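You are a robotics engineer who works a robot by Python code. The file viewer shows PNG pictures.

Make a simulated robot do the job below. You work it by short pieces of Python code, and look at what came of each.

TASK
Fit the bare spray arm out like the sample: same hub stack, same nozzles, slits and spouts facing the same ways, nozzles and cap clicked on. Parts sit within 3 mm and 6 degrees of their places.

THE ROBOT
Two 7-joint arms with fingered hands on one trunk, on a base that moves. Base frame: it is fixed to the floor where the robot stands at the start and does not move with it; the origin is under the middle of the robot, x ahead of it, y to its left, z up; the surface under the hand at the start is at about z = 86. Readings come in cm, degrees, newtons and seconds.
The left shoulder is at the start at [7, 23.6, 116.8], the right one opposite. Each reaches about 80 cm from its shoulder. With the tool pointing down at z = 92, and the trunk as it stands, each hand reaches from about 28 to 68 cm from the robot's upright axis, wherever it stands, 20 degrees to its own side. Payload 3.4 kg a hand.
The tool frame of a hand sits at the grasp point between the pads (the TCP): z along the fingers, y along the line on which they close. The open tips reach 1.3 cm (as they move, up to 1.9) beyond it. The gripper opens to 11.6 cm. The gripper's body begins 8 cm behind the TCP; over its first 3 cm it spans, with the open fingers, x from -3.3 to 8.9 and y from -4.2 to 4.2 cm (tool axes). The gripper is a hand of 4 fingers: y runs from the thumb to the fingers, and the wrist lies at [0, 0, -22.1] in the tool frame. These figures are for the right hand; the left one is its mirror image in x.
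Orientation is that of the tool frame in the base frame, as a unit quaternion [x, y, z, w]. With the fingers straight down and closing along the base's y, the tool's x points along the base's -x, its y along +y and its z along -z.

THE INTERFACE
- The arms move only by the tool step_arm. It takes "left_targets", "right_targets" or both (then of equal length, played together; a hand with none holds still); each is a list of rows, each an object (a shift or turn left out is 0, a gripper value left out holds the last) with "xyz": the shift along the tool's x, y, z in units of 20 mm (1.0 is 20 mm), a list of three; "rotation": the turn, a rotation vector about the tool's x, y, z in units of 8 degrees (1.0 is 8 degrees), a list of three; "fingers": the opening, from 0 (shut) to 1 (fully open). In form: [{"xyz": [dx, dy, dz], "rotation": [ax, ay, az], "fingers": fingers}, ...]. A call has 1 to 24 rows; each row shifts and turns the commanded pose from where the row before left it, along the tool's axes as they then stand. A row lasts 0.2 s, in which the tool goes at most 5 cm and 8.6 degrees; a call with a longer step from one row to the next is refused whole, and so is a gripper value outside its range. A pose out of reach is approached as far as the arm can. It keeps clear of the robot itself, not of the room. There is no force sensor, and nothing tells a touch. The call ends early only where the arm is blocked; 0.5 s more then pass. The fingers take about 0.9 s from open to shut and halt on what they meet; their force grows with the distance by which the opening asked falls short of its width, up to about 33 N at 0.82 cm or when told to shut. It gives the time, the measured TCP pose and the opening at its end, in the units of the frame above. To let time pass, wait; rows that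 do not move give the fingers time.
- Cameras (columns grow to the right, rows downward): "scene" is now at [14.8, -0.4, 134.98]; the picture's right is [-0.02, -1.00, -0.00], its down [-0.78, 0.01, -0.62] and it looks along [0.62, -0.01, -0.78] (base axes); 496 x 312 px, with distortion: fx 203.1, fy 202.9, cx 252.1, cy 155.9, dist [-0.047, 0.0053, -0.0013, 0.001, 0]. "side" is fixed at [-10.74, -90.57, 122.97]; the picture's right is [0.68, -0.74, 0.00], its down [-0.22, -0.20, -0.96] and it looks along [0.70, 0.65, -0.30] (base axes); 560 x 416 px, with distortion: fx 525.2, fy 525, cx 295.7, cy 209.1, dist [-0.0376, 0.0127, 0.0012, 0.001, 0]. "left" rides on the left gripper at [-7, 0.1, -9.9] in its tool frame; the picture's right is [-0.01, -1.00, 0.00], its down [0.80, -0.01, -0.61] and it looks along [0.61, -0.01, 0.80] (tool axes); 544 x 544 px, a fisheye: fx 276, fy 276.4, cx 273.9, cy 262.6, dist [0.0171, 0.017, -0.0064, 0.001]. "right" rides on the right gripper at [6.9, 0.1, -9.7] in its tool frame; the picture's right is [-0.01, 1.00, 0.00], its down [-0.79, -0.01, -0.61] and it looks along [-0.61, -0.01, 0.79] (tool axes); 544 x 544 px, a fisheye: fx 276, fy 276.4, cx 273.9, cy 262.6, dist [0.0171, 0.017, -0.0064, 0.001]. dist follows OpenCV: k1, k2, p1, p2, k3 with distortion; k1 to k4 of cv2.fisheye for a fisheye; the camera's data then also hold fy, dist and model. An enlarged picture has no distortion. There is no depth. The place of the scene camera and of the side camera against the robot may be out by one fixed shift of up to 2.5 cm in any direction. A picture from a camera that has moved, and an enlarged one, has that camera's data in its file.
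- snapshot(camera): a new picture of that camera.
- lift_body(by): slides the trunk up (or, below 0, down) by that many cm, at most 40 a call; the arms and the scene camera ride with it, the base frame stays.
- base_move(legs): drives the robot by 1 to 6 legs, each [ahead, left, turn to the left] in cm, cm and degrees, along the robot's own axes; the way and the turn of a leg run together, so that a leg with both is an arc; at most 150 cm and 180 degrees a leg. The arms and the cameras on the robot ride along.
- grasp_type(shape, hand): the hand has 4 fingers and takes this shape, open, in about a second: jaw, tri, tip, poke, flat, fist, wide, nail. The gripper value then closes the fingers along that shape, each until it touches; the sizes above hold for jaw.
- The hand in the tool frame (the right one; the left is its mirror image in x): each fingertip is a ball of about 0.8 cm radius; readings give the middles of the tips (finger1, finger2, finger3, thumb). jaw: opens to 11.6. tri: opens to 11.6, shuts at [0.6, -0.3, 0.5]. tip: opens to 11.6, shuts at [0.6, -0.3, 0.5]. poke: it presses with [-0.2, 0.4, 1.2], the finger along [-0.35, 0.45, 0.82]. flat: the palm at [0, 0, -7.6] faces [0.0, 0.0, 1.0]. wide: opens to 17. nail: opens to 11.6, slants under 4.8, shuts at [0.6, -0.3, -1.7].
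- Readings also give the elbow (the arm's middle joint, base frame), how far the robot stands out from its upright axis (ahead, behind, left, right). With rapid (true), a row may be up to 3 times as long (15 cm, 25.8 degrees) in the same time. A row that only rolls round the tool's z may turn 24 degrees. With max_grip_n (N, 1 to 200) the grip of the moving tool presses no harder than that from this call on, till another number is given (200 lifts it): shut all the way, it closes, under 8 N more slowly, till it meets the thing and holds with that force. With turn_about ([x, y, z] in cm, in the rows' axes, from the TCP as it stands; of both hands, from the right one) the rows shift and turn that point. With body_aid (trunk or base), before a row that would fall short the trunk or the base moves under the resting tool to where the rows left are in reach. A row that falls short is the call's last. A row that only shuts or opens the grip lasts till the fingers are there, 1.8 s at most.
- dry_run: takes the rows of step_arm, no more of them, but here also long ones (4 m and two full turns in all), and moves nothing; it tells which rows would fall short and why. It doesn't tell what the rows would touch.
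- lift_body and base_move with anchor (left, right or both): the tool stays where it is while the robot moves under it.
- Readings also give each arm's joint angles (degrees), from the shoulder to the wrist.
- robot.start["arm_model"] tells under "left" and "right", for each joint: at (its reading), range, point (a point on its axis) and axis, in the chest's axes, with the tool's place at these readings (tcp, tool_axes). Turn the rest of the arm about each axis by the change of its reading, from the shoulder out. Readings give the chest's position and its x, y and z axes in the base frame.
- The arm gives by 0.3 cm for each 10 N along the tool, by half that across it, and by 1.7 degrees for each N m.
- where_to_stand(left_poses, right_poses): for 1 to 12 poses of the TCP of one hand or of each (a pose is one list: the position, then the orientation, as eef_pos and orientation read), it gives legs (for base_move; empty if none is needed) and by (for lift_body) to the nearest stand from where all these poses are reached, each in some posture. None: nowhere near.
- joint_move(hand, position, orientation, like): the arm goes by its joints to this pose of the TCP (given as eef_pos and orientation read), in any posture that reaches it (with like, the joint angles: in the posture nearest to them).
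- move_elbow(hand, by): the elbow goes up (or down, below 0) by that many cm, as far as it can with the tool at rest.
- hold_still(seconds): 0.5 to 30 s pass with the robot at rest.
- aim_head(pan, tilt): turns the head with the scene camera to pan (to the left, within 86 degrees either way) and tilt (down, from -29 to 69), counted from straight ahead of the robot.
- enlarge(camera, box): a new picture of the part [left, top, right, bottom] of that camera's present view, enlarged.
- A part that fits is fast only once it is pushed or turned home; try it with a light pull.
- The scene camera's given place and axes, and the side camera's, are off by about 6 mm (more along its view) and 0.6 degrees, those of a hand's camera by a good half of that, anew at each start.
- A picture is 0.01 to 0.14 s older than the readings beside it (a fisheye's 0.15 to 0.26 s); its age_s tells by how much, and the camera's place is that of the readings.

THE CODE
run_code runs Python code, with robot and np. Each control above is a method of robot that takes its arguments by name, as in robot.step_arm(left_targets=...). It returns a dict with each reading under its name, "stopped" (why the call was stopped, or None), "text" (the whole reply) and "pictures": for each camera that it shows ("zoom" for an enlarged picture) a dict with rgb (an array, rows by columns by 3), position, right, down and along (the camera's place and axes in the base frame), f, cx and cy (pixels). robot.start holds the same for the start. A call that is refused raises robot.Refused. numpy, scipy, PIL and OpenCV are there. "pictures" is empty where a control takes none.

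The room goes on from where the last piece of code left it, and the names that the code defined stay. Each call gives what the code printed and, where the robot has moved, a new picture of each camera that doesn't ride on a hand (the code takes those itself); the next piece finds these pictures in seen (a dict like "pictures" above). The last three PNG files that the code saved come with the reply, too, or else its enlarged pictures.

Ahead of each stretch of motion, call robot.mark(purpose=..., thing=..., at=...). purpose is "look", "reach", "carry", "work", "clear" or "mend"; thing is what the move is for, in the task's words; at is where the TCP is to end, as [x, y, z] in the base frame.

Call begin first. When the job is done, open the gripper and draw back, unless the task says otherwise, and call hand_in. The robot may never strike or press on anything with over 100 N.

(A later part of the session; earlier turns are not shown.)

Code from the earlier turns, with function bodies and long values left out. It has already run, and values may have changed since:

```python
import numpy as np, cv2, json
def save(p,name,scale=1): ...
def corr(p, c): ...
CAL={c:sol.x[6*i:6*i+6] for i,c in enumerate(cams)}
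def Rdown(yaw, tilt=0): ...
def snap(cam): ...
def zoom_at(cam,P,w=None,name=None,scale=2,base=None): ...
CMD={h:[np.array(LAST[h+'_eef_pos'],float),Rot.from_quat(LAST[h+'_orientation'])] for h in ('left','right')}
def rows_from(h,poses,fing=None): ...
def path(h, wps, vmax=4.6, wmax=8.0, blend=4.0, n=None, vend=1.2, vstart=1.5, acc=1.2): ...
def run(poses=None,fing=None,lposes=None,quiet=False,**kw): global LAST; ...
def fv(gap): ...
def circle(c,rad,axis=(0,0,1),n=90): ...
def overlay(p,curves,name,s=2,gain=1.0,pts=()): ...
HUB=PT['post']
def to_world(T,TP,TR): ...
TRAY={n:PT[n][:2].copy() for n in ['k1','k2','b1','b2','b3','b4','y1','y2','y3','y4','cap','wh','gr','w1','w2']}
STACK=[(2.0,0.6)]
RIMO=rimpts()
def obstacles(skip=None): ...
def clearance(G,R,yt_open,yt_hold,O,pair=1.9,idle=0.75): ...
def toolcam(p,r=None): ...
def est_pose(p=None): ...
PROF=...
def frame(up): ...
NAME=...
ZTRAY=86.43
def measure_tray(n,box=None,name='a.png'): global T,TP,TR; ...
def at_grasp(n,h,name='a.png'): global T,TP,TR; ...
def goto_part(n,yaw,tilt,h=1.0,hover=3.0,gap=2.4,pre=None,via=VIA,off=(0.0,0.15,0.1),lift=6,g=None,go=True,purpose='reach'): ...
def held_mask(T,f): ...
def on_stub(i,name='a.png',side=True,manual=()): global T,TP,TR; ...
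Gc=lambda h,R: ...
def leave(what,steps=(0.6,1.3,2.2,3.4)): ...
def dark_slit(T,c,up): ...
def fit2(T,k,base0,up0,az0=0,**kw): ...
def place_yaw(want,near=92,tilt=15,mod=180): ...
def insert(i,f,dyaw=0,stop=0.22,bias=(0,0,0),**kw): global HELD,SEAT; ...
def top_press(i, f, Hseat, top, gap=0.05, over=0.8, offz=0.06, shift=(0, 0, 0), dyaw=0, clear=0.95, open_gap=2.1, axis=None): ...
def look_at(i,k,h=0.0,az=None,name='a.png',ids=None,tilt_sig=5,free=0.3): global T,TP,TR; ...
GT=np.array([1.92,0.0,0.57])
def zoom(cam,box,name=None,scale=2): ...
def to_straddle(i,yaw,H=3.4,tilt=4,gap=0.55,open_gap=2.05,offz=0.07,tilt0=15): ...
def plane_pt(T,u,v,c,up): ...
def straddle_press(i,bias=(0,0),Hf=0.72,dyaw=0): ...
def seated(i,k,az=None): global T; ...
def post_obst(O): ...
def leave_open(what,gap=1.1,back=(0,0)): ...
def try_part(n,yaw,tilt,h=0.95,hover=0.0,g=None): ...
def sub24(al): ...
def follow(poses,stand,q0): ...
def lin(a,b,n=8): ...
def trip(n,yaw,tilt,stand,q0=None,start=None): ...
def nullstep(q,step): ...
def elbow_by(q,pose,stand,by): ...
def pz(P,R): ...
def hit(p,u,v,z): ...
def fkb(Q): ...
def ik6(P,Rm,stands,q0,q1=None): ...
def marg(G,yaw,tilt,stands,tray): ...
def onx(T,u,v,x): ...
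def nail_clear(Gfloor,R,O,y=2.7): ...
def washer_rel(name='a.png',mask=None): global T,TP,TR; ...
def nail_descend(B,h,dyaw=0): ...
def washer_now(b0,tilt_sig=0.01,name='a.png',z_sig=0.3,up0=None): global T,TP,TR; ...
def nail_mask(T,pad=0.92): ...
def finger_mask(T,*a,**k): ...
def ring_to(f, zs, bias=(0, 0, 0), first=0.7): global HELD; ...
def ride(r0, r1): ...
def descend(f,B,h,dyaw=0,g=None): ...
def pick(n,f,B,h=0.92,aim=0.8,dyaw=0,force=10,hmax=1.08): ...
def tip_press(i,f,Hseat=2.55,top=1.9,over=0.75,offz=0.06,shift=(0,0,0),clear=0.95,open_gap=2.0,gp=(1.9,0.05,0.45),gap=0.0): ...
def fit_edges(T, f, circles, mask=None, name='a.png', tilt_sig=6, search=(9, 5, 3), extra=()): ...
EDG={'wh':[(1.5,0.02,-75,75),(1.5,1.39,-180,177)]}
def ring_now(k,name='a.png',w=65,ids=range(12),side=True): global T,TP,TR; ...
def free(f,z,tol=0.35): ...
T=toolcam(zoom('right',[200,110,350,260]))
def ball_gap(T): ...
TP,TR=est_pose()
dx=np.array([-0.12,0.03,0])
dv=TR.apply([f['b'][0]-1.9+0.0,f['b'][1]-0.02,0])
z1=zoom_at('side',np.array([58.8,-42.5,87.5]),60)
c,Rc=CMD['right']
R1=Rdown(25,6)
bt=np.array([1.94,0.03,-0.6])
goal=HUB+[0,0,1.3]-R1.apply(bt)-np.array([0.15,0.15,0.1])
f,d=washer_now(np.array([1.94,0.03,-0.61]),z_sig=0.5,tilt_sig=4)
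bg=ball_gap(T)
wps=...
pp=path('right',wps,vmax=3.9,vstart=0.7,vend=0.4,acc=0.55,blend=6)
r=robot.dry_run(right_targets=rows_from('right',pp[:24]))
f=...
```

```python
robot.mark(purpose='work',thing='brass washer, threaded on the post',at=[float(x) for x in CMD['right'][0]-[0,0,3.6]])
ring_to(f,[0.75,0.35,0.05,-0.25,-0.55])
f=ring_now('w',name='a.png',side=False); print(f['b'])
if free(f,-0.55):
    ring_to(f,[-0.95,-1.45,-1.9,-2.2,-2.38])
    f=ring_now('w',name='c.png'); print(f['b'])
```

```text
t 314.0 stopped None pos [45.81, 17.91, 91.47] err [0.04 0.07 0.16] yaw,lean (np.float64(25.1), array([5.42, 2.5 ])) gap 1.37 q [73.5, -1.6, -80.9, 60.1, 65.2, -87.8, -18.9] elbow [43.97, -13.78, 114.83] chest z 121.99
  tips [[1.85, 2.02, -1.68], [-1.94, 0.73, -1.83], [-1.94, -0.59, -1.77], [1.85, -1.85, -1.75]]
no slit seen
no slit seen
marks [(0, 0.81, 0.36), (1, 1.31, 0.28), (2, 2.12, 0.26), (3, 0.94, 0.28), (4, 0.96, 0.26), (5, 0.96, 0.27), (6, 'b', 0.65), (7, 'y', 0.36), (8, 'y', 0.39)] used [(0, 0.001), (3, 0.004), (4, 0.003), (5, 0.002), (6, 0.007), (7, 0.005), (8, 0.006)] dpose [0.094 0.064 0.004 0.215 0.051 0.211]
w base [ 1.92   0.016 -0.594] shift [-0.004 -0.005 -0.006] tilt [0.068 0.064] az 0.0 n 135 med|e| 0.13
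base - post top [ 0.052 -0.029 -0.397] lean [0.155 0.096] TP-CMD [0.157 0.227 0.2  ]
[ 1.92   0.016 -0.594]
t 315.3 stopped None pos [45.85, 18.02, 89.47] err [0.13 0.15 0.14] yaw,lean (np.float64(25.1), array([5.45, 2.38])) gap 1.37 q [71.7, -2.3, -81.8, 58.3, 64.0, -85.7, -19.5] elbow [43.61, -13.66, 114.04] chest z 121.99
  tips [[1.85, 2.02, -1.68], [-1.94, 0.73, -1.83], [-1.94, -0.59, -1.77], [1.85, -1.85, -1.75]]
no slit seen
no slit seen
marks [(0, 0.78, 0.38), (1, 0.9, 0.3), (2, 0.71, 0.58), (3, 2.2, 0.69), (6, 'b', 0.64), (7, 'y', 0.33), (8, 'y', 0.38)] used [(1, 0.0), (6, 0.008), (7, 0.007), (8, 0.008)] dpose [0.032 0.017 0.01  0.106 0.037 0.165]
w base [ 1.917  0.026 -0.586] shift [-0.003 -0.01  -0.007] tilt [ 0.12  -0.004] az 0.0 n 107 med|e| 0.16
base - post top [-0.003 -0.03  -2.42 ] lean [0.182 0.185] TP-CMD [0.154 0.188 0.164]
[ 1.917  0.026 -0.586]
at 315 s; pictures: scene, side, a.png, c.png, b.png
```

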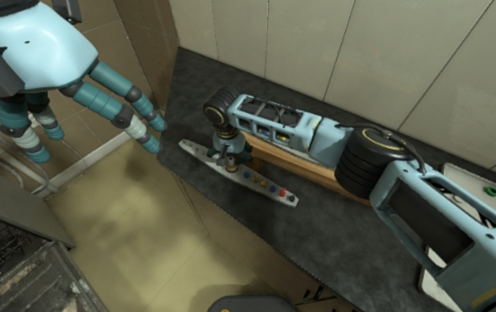

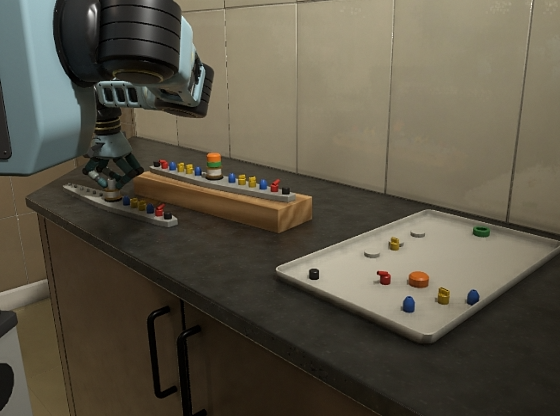

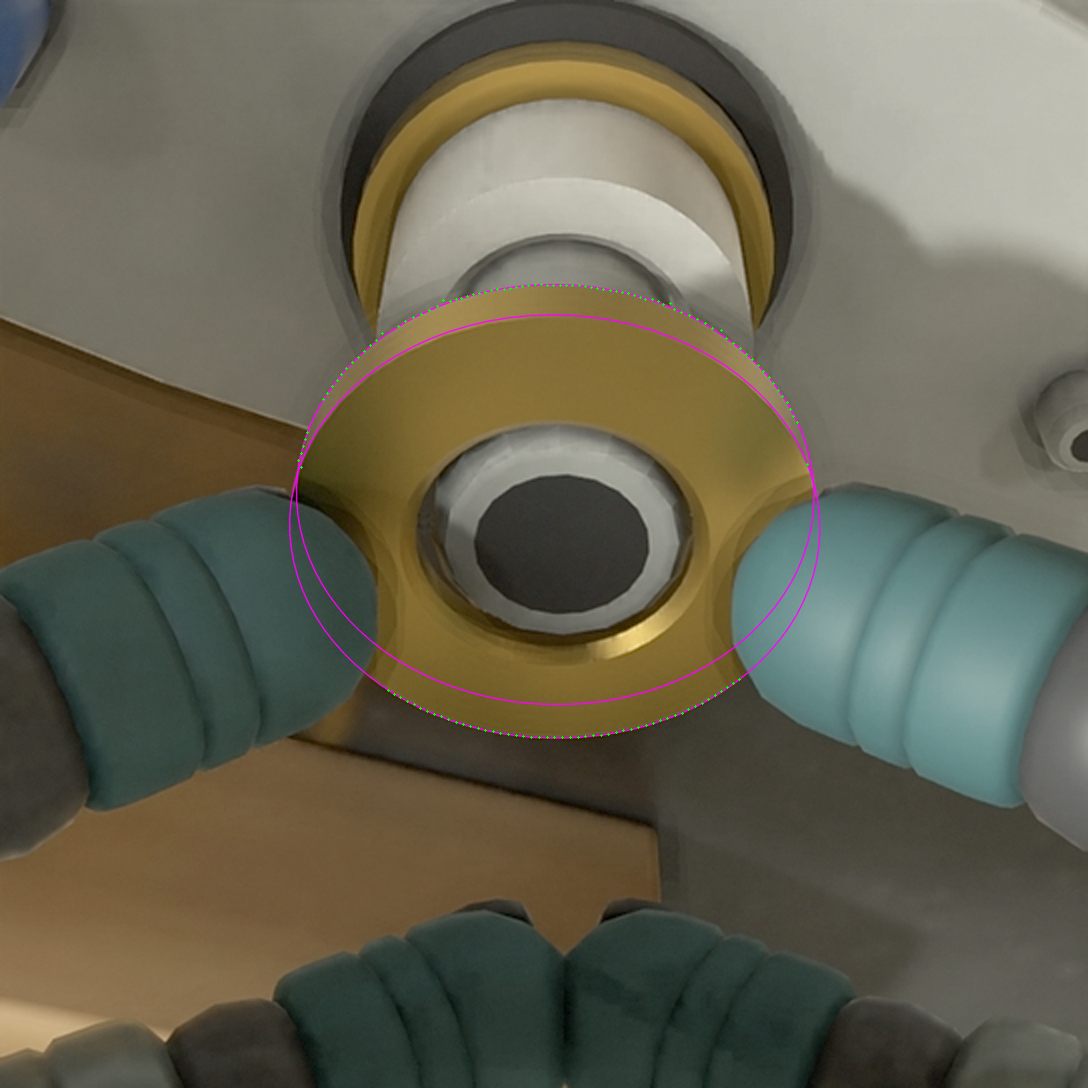

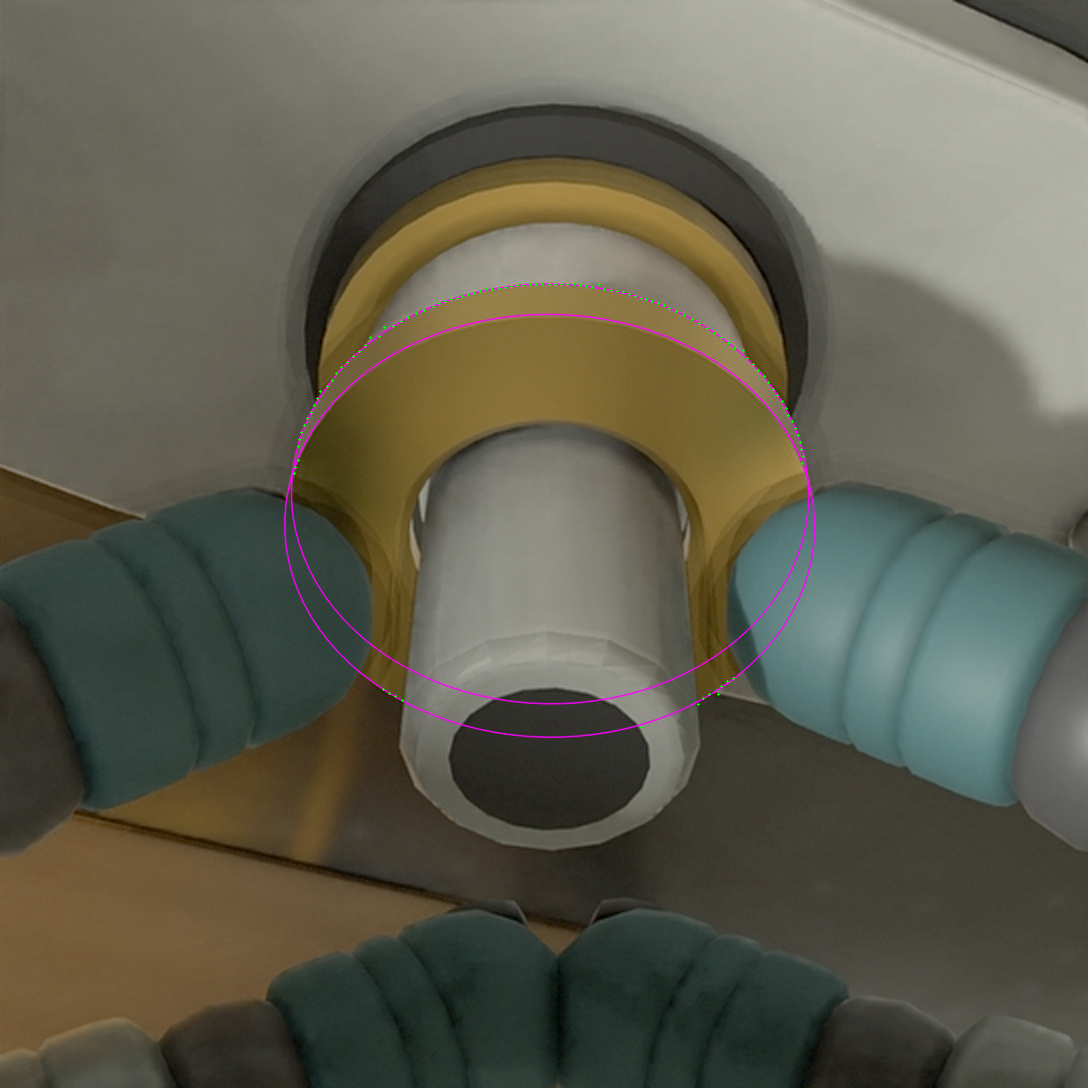

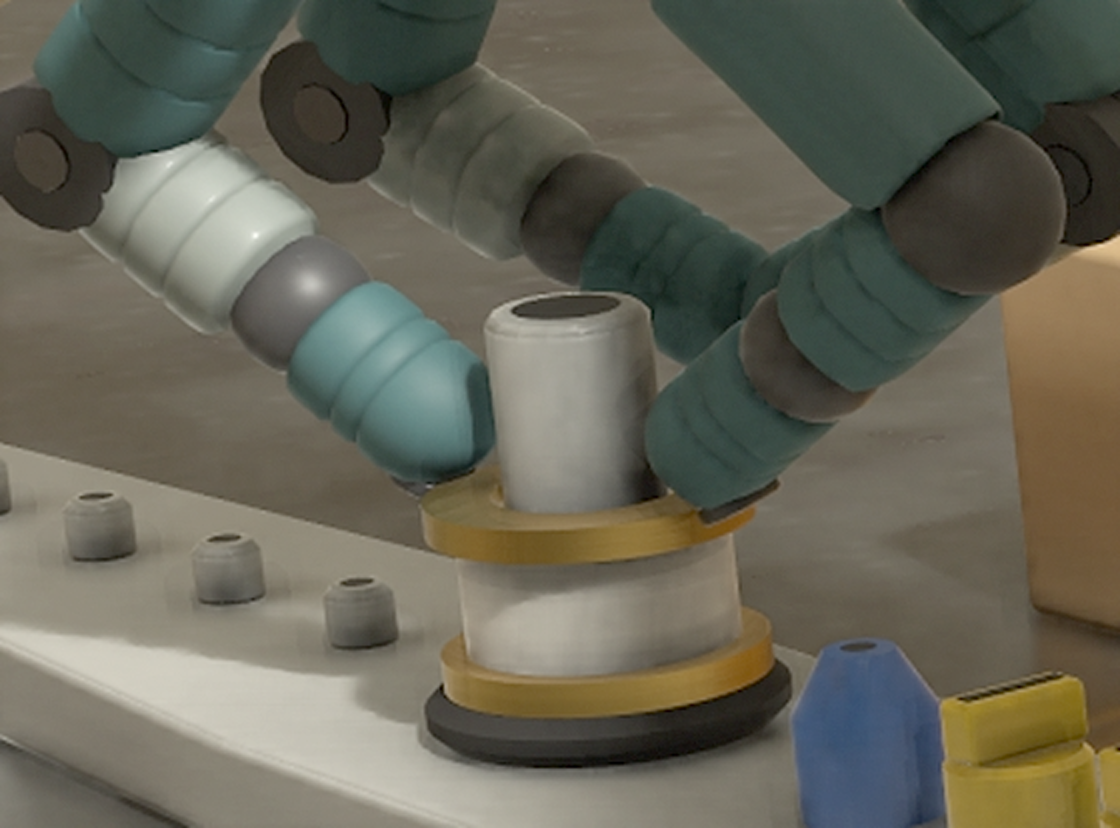

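```python
z1=zoom_at('side',np.array([82,-53,87.5]),90); q=corr(z1,CAL['side'])
overlay(q,[(circle(np.array([*TRAY['gr'],ZTRAY+1.2]),1.5),(255,0,255)),(np.array([[*o[1],88] for o in RIMO if o[1][0]>80 and -60<o[1][1]<-45]),(255,0,0))],'a.png',gain=1.4)
print(PROF['gr'],PROF['cap'],PROF['wh'],EDG['wh'],EDG['w'])
print([o[1].round(2) for o in RIMO if o[1][0]>80 and abs(o[1][1]+52.7)<3][::4])
O=obstacles('gr')
for tilt in (20,24,27,30):
    print(tilt,[(yaw,clearance([*TRAY['gr'],ZTRAY+0.82],Rdown(yaw,tilt),2.7,2.15,O)) for yaw in (-13,-8,-3,2,7)])
```

```text
[(1.52, 0.05), (1.52, 1.12), (1.46, 1.18)] [(1.49, 0.02), (1.49, 1.18), (1.2, 1.46)] [(1.5, 0.02), (1.5, 1.38)] [(1.5, 0.02, -75, 75), (1.5, 1.39, -180, 177)] [(1.8, 0.01, -70, 70), (1.8, 0.4, -180, 177)]
[array([ 83.95, -55.47]), array([ 84.01, -54.47]), array([ 84.06, -53.47]), array([ 84.12, -52.47]), array([ 84.18, -51.48]), array([ 84.24, -50.48])]
20 [(-13, (-0.32, 'rim')), (-8, (-0.25, 'rim')), (-3, (-0.19, 'rim')), (2, (-0.25, 'rim')), (7, (-0.28, 'rim'))]
24 [(-13, (-0.19, 'rim')), (-8, (-0.13, 'rim')), (-3, (0.01, 'rim')), (2, (-0.13, 'rim')), (7, (-0.19, 'rim'))]
27 [(-13, (-0.02, 'rim')), (-8, (0.02, 'rim')), (-3, (0.12, 'rim')), (2, (0.02, 'rim')), (7, (-0.02, 'rim'))]
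30 [(-13, (0.17, 'rim')), (-8, (0.18, 'rim')), (-3, (0.22, 'rim')), (2, (0.18, 'rim')), (7, (0.17, 'rim'))]
at 315 s; pictures: a.png
```

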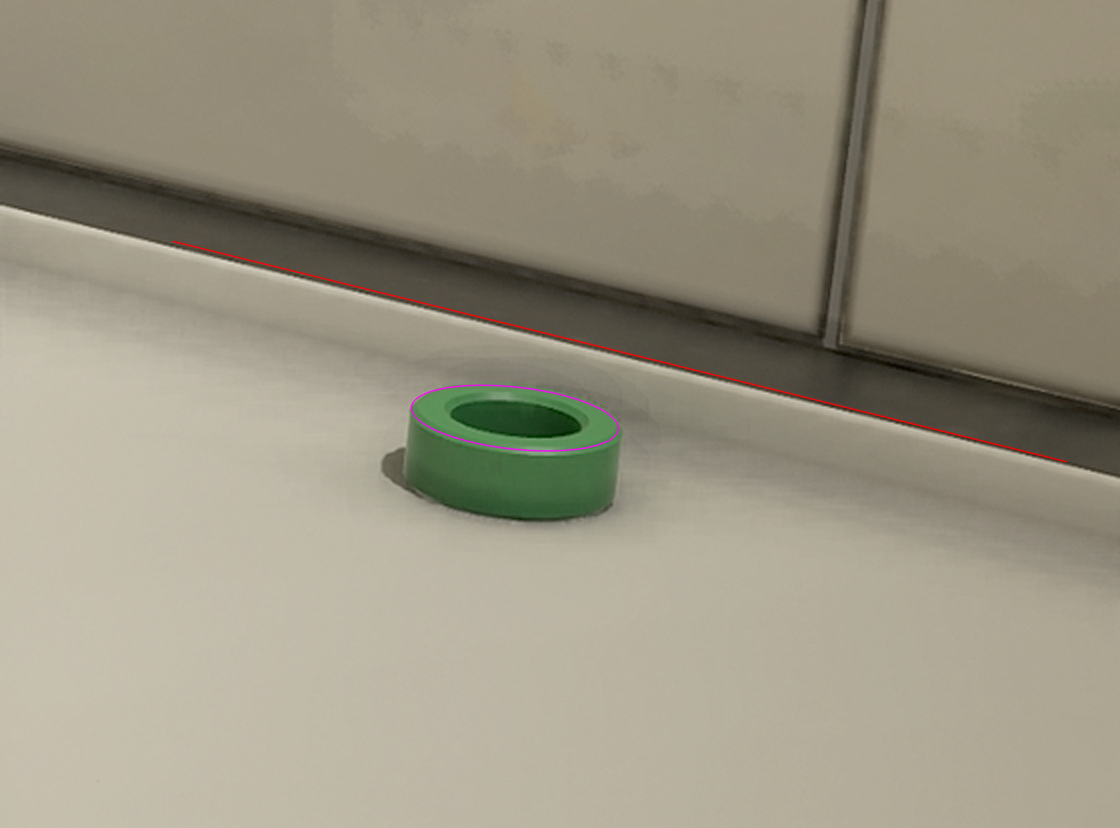

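```python
c,Rc=CMD['right']
robot.mark(purpose='clear',thing='brass washer',at=[float(x) for x in c+[0,0,6.5]])
run([(c-[0,0,0.06],Rc),(c-[0,0,0.06],Rc),(c+[0,0,0.1],Rc)]+[(c+[0,0,z],Rc) for z in (0.8,2.0,3.8,5.5,6.5)],[None,fv(4.3)]+[None]*6,quiet=True)
STACK.append((1.8,0.4)); del TRAY['w1']
robot.mark(purpose='reach',thing='green ring',at=[79.5,-52.6,88.5])
LAST=robot.grasp_type(shape='tri',hand='right')
print(LAST['right_fingertips'],LAST['right_eef_pos'])
ok=goto_part('gr',-3,27,h=0.85,hover=3.0,gap=3.8,lift=3,off=(0.1,0.2,0.1))
print(ok)
if ok:
    f,B=measure_tray('gr'); save(snap('right'),'b.png',2)
z1=zoom_at('side',HUB-[0,0,2],56); overlay(z1,[],'c.png',gain=1.6)
```

```text
[[1.8, 6.52, 0.48], [-1.88, 6.53, 0.55], [-1.86, -6.55, 0.48], [1.85, -6.43, 0.51]] [45.71, 18.06, 96.05]
t 325.0 stopped None pos [82.59, -52.67, 91.83] err [0.18 0.28 0.27] yaw,lean (np.float64(-2.92), array([26.04, -1.45])) gap 3.78 q [57.4, 89.1, -77.3, 61.1, 93.7, -45.7, -78.2] elbow [43.02, -52.29, 120.36] chest z 121.53
  tips [[1.93, 2.76, 0.49], [-1.91, 2.66, 0.45], [-1.92, -2.69, 0.51], [1.96, -2.71, 0.59]]
True
gr base [3.725 0.03  3.931] shift [-0.027 -0.109  0.231] tilt [ 0. -0.] az -177.1 n 144 med|e| 0.41
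gr at [ 81.093 -52.568  86.661] az -0.0 TP-CMD [0.206 0.285 0.298]
at 325 s; pictures: scene, side, a.png, b.png, c.png
```

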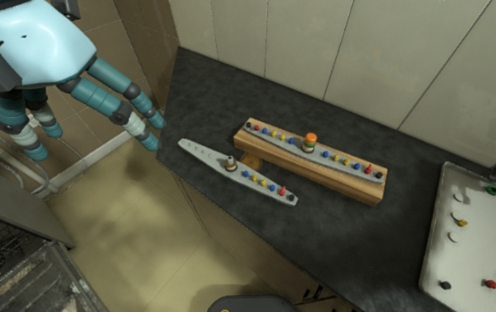

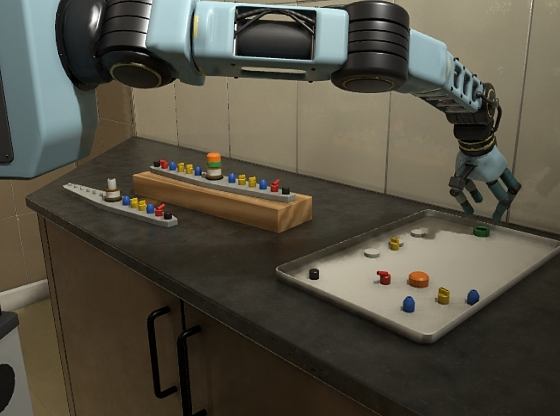

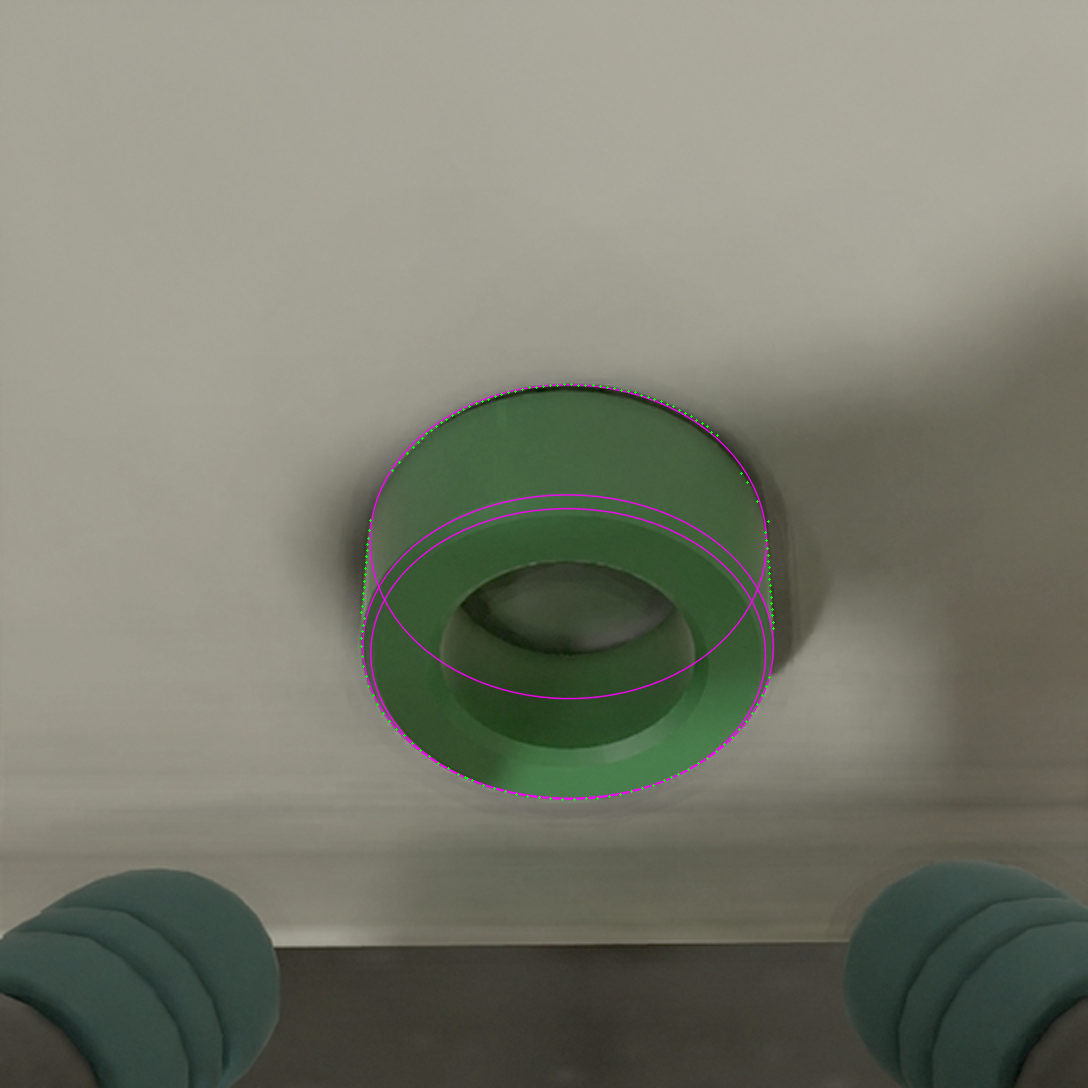

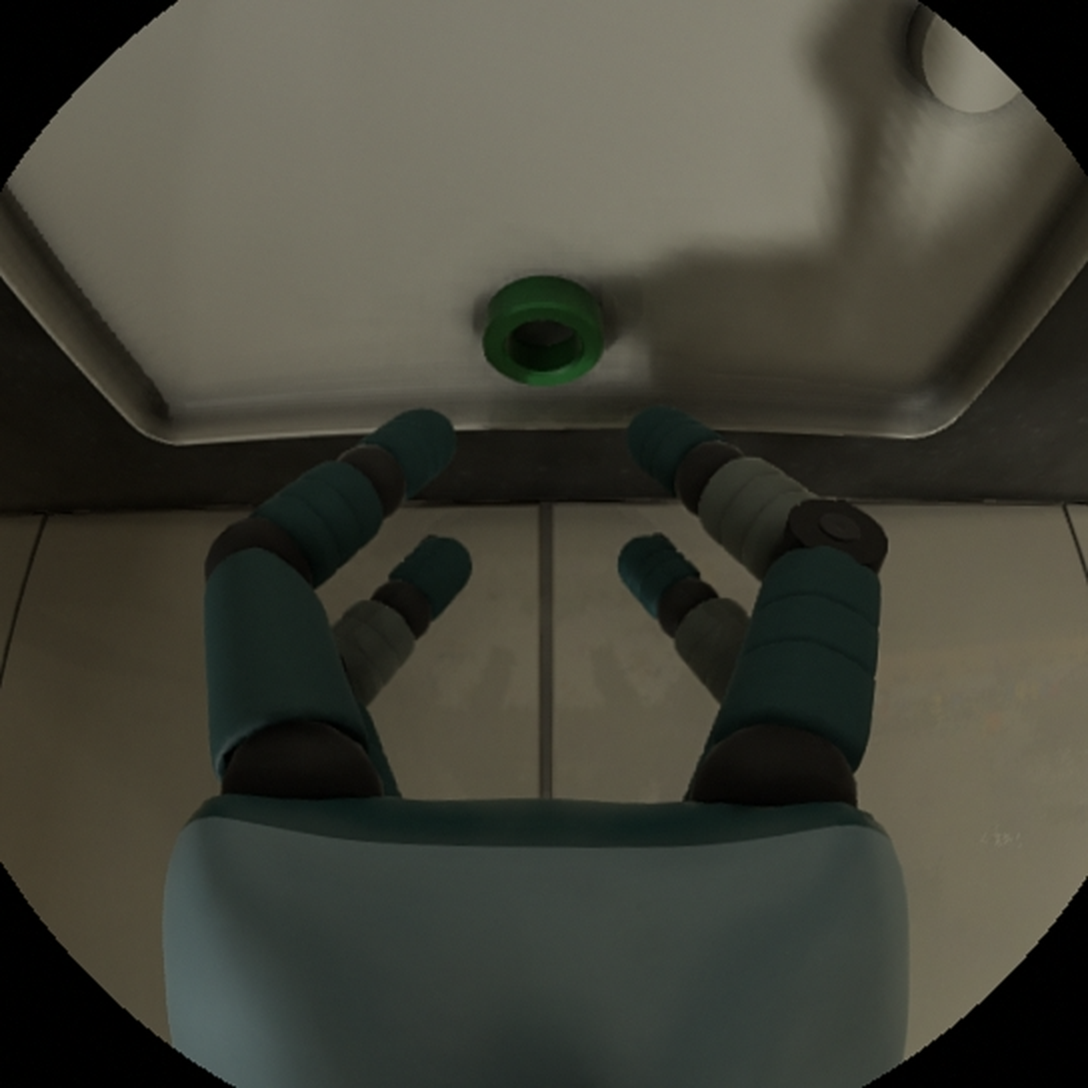

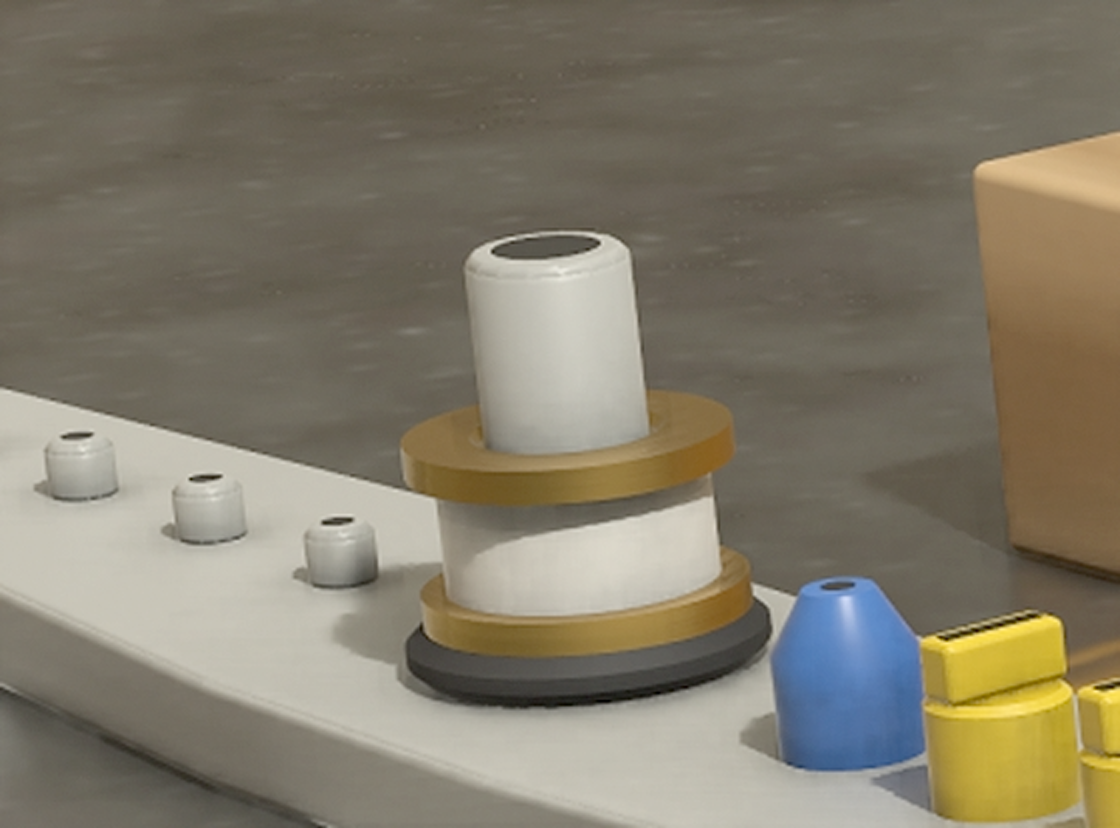

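```python
Wq=to_world(T,TP,TR); print('rim edge rel ring',[ (hit(Wq,u,v,B[2]+1.55)-B).round(2) for u,v in [(300,947),(560,945),(830,942)]])
EDG['gr']=[(1.51,0.03,-70,70),(1.5,1.14,110,250),(0.97,1.2,-60,60)]
descend(f,B,0.85)
f,d=at_grasp('gr',0.85)
print(LAST['right_fingertips'])
z1=zoom_at('side',np.array([82,-53,87.5]),70); overlay(z1,[],'c.png',gain=1.4)
```

```text
rim edge rel ring [array([ 2.83, -2.56,  1.55]), array([ 2.95, -0.27,  1.55]), array([3.05, 2.11, 1.55])]
t 326.4 stopped None pos [82.6, -52.74, 88.72] err [0.27 0.19 0.12] yaw,lean (np.float64(-2.92), array([26.04, -1.45])) gap 3.78 q [54.4, 86.4, -79.0, 57.9, 96.6, -41.4, -79.6] elbow [43.46, -51.77, 119.57] chest z 121.53
  tips [[1.93, 2.76, 0.49], [-1.91, 2.66, 0.45], [-1.92, -2.69, 0.51], [1.96, -2.71, 0.59]]
gr base [ 2.434 -0.04   1.453] shift [ 0.057  0.041 -0.17 ] tilt [-0.  0.] az -177.1 n 229 med|e| 0.43
pinch rel. base [-0.057 -0.041  1.02 ] az -0.0
[[1.93, 2.76, 0.49], [-1.91, 2.66, 0.45], [-1.92, -2.69, 0.51], [1.96, -2.71, 0.59]]
at 326 s; pictures: scene, side, a.png, c.png
```

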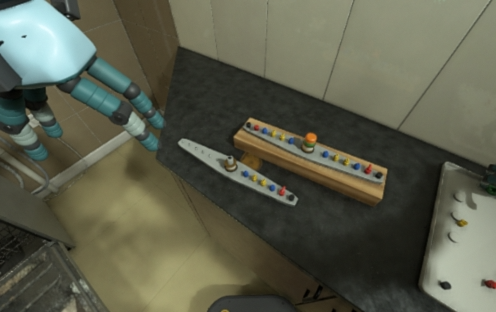

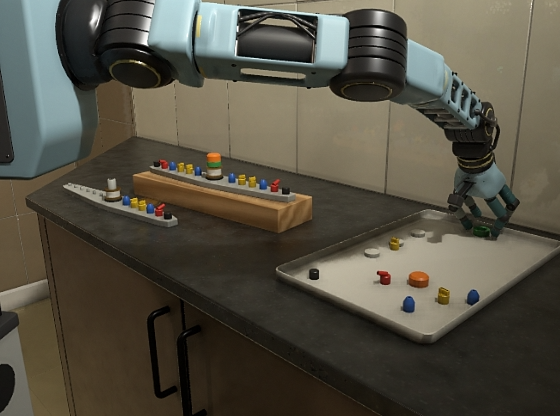

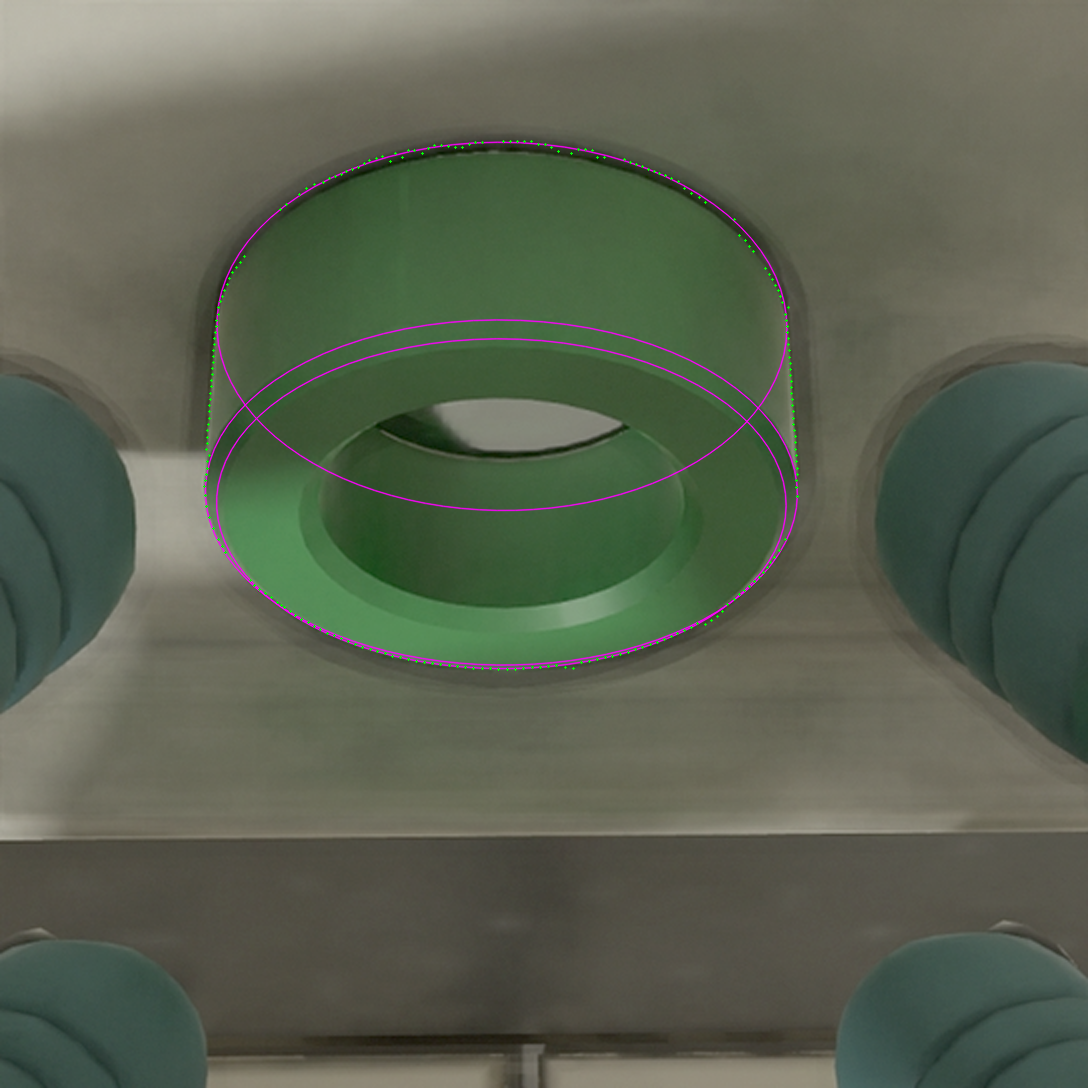

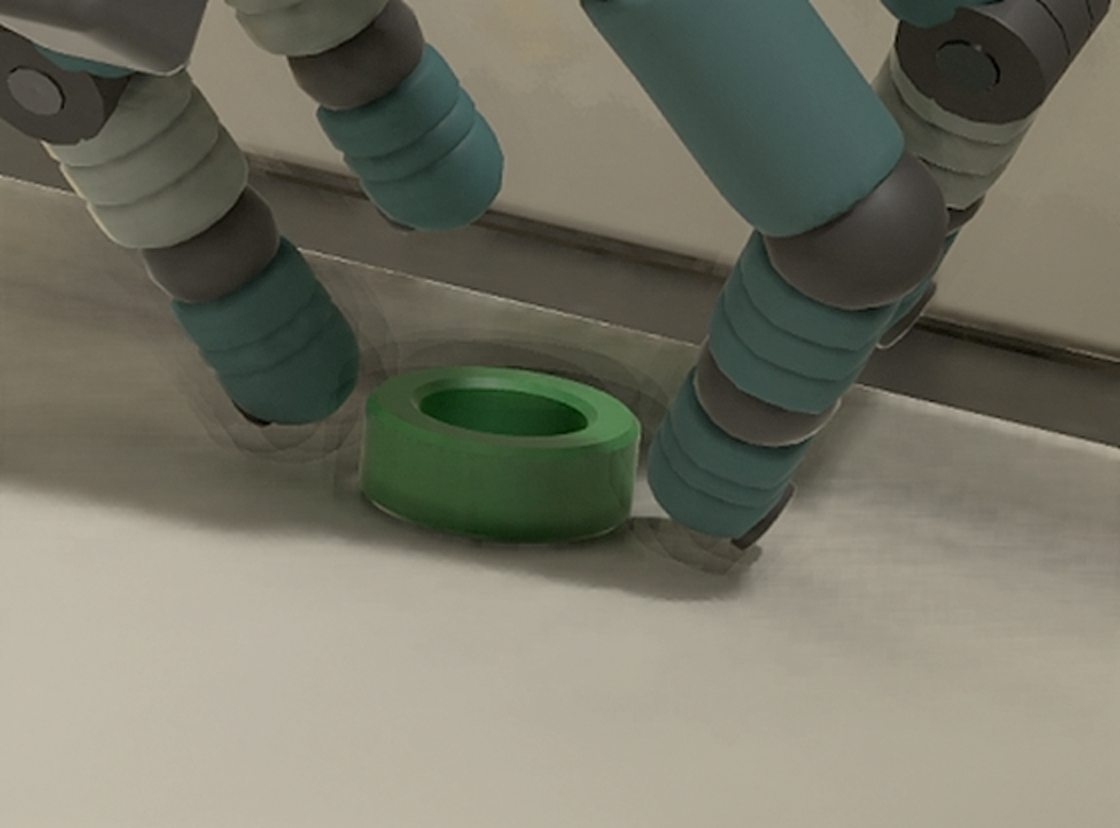

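```python
c,Rc=CMD['right']; dv=TR.apply(frame(f['up'])@np.array([0.04,0.04,-0.12])); print(dv)
run([(c+dv,Rc)]*5,[None,0.0,None,None,None],max_grip_n=8)
def ringfit(k,b0,up,name='a.png',tilt_sig=2):
    global T
    T=toolcam(zoom('right',[205,150,345,290]))
    return fit2(T,k,b0,up,0,pos_sig=(1,1,0.2),tilt_sig=tilt_sig,mask=finger_mask(T),name=name,search=(16,8,3))
g=ringfit('gr',f['b']+0.25*f['up'],f['up']); print('pinch rel base',frame(g['up']).T@(GT-g['b']),LAST['right_fingertips'])
NAME['gr']='green ring'; NAME['cap']='orange cap'
robot.mark(purpose='carry',thing='green ring',at=[float(x) for x in c+[0,0,3]])
c,Rc=CMD['right']; run([(c+[0,0,z],Rc) for z in(0.25,0.75,1.6,2.6,3.0)],quiet=True)
g2=ringfit('gr',g['b'],g['up'],name='b.png',tilt_sig=4); print('pinch rel base',frame(g2['up']).T@(GT-g2['b']),'moved',g2['b']-g['b'],LAST['right_fingertips'])
TP,TR=est_pose(); print('lean',np.degrees(TR.apply(g2['up'])[:2]))
```

```text
[-0.042 -0.038 -0.12 ]
t 328.3 stopped None pos [82.6, -52.75, 88.72] err [0.31 0.21 0.24] yaw,lean (np.float64(-2.82), array([26.04, -1.31])) gap 1.65 q [54.3, 86.2, -79.0, 57.7, 96.8, -41.3, -79.7] elbow [43.73, -51.51, 119.29] chest z 121.53
  tips [[1.95, 2.1, 0.56], [-1.83, 0.65, 0.41], [-2.01, -0.58, 0.38], [1.88, -2.09, 0.48]]
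gr base [2.363 0.002 1.237] shift [ 0.035 -0.042 -0.026] tilt [0.355 0.236] az 0.0 n 148 med|e| 0.26
pinch rel base [-0.095  0.006  0.795] [[1.95, 2.1, 0.56], [-1.83, 0.65, 0.41], [-2.01, -0.58, 0.38], [1.88, -2.09, 0.48]]
gr base [2.335 0.009 1.18 ] shift [ 0.001 -0.007  0.063] tilt [-0.072 -1.573] az 0.0 n 122 med|e| 0.32
pinch rel base [-0.076  0.012  0.734] moved [-0.028  0.007 -0.057] [[1.93, 2.03, 0.37], [-1.83, 0.65, 0.41], [-1.92, -0.71, 0.27], [1.91, -2.06, 0.38]]
lean [1.335 0.244]
at 330 s; pictures: scene, side, a.png, b.png
```

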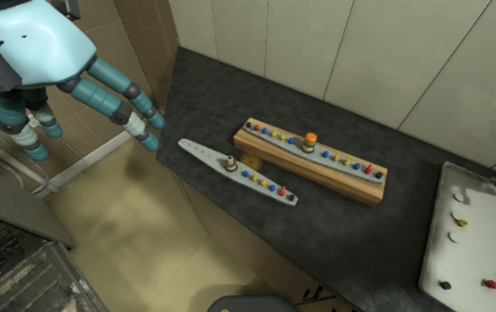

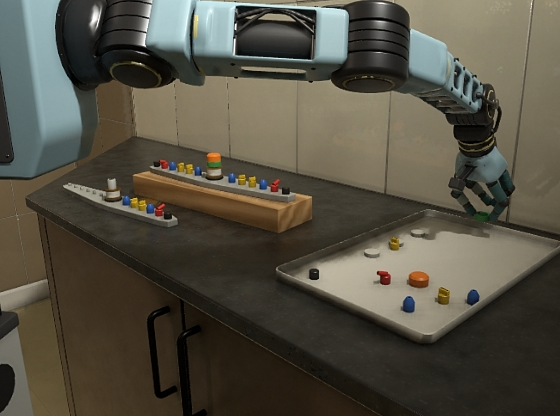

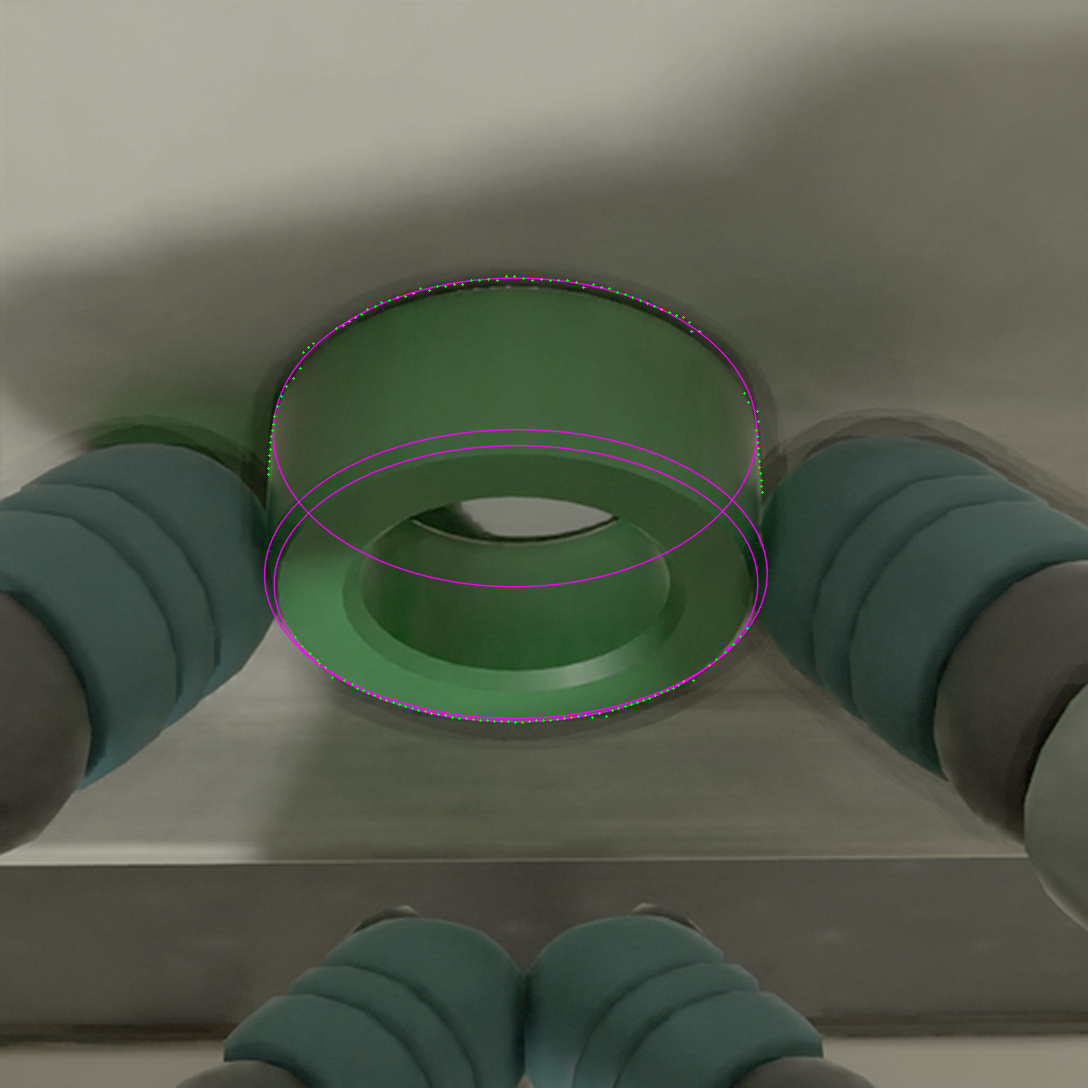

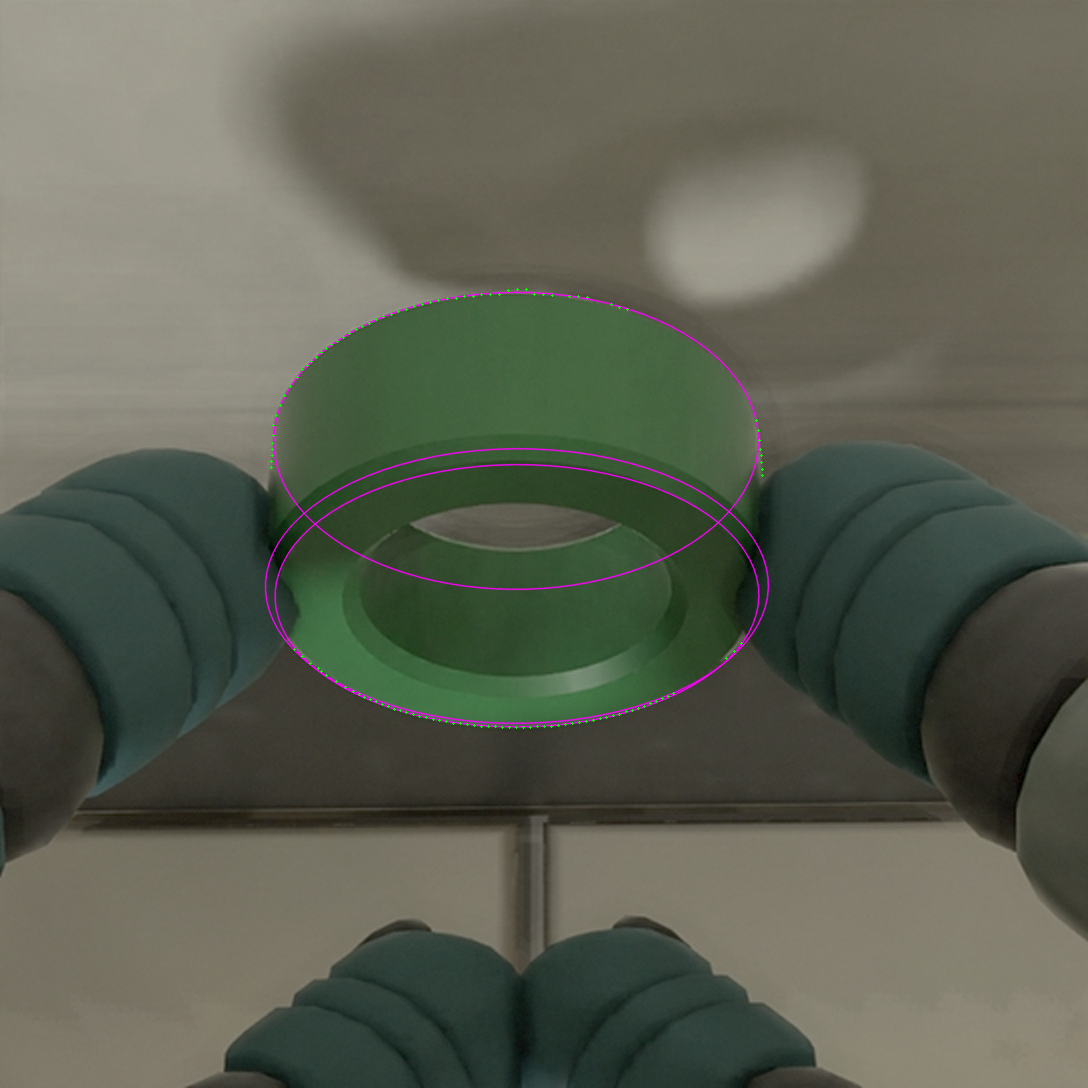

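```python
HELD=dict(g2,n='gr',h=0.75); c,Rc=CMD['right']
R1=Rdown(10,27); up=HELD['up']
goal=HUB+[0,0,1.3]-R1.apply(HELD['b'])-np.array([0.15,0.2,0.1])
wps=[(c+[-1.5,1.5,3.0],Rc),(np.array([58.5,-24,99.5]),Rdown(4,27)),(np.array([48.5,2,99.5]),Rdown(8,27)),(goal+[0,-1.5,2.0],R1),(goal,R1)]
pp=path('right',wps,vmax=4.7,vstart=1.2,vend=0.6,acc=1.0,blend=5); print(len(pp),goal)
r=robot.dry_run(right_targets=rows_from('right',pp[:24])); print(r['text'][:400])
zs=zoom_at('side',np.array([59.8,0,95.5]),50); overlay(zs,[],'c.png',gain=1.3)
```

```text
21 [45.45  17.345 95.612]
every row is in reach
right fingertips at the last pose, as now bent (base frame): [[43.5, 19.3, 94.5], [47.1, 18.4, 96.2], [47.3, 17.1, 96.3], [44.3, 15.1, 94.5]]
at 330 s; pictures: scene, side, c.png
```

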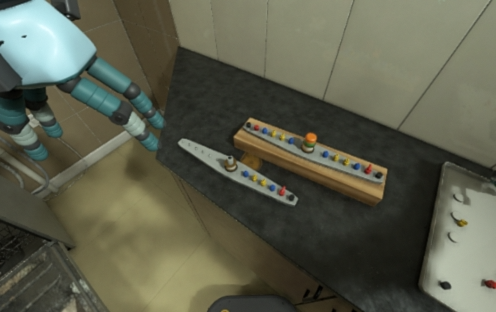

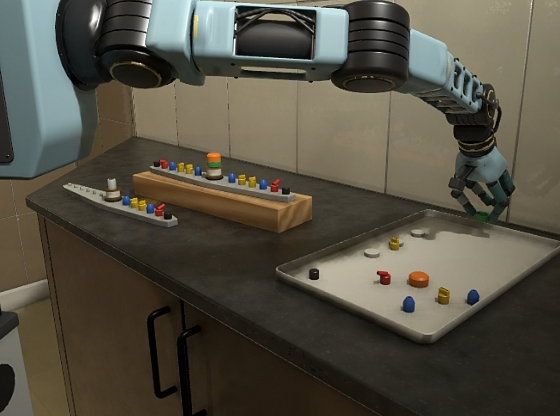

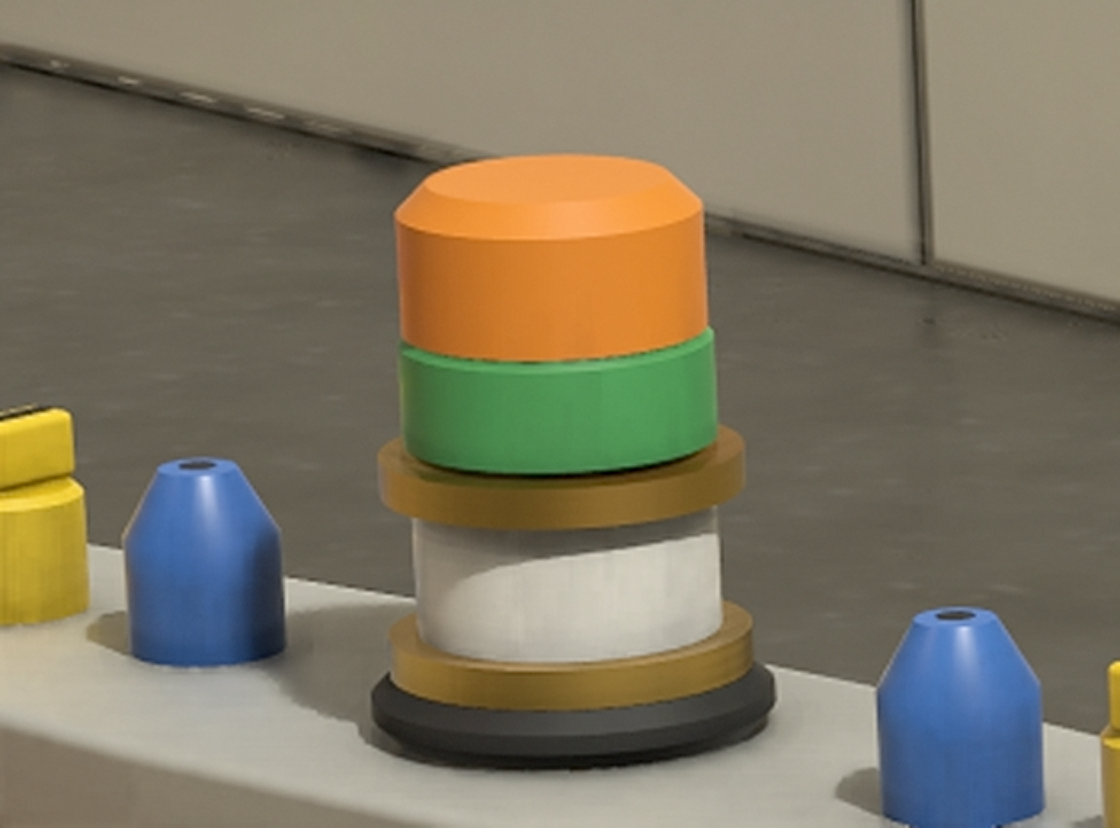

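```python
PROF['gr']=[(1.55,0.1),(1.55,1.1),(1.45,1.2)]
EDG['gr']=[(1.55,0.1,-70,70),(1.55,1.1,-55,55),(1.45,1.2,125,235),(1.45,1.2,-55,55),(1.05,1.2,-180,177),(0.95,1.1,110,250),(0.95,0.1,150,210)]
T=toolcam(zoom('right',[205,150,345,290])); cam=T['position']; b0=cam+(HELD['b']+0.6*HELD['up']-cam)*1.02-0.6*HELD['up']
g=fit_edges(T,dict(HELD,b=b0),EDG['gr'],mask=finger_mask(T),search=(8,5,3,3))
print('pinch rel base',frame(g['up']).T@(GT-g['b']),'lean',np.degrees(TR.apply(g['up'])[:2]))
```

```text
edges: base [ 2.259 -0.001  1.335] change [ 0.065  0.007  0.041 -0.247  1.458] n [(47, 0.0), (37, -0.1), (37, -0.3), (29, -0.1), (109, 0.4), (44, 0.0), (21, 0.3)] err 0.2
pinch rel base [ 0.045 -0.001  0.836] lean [-0.134  0.075]
at 330 s; pictures: a.png
```

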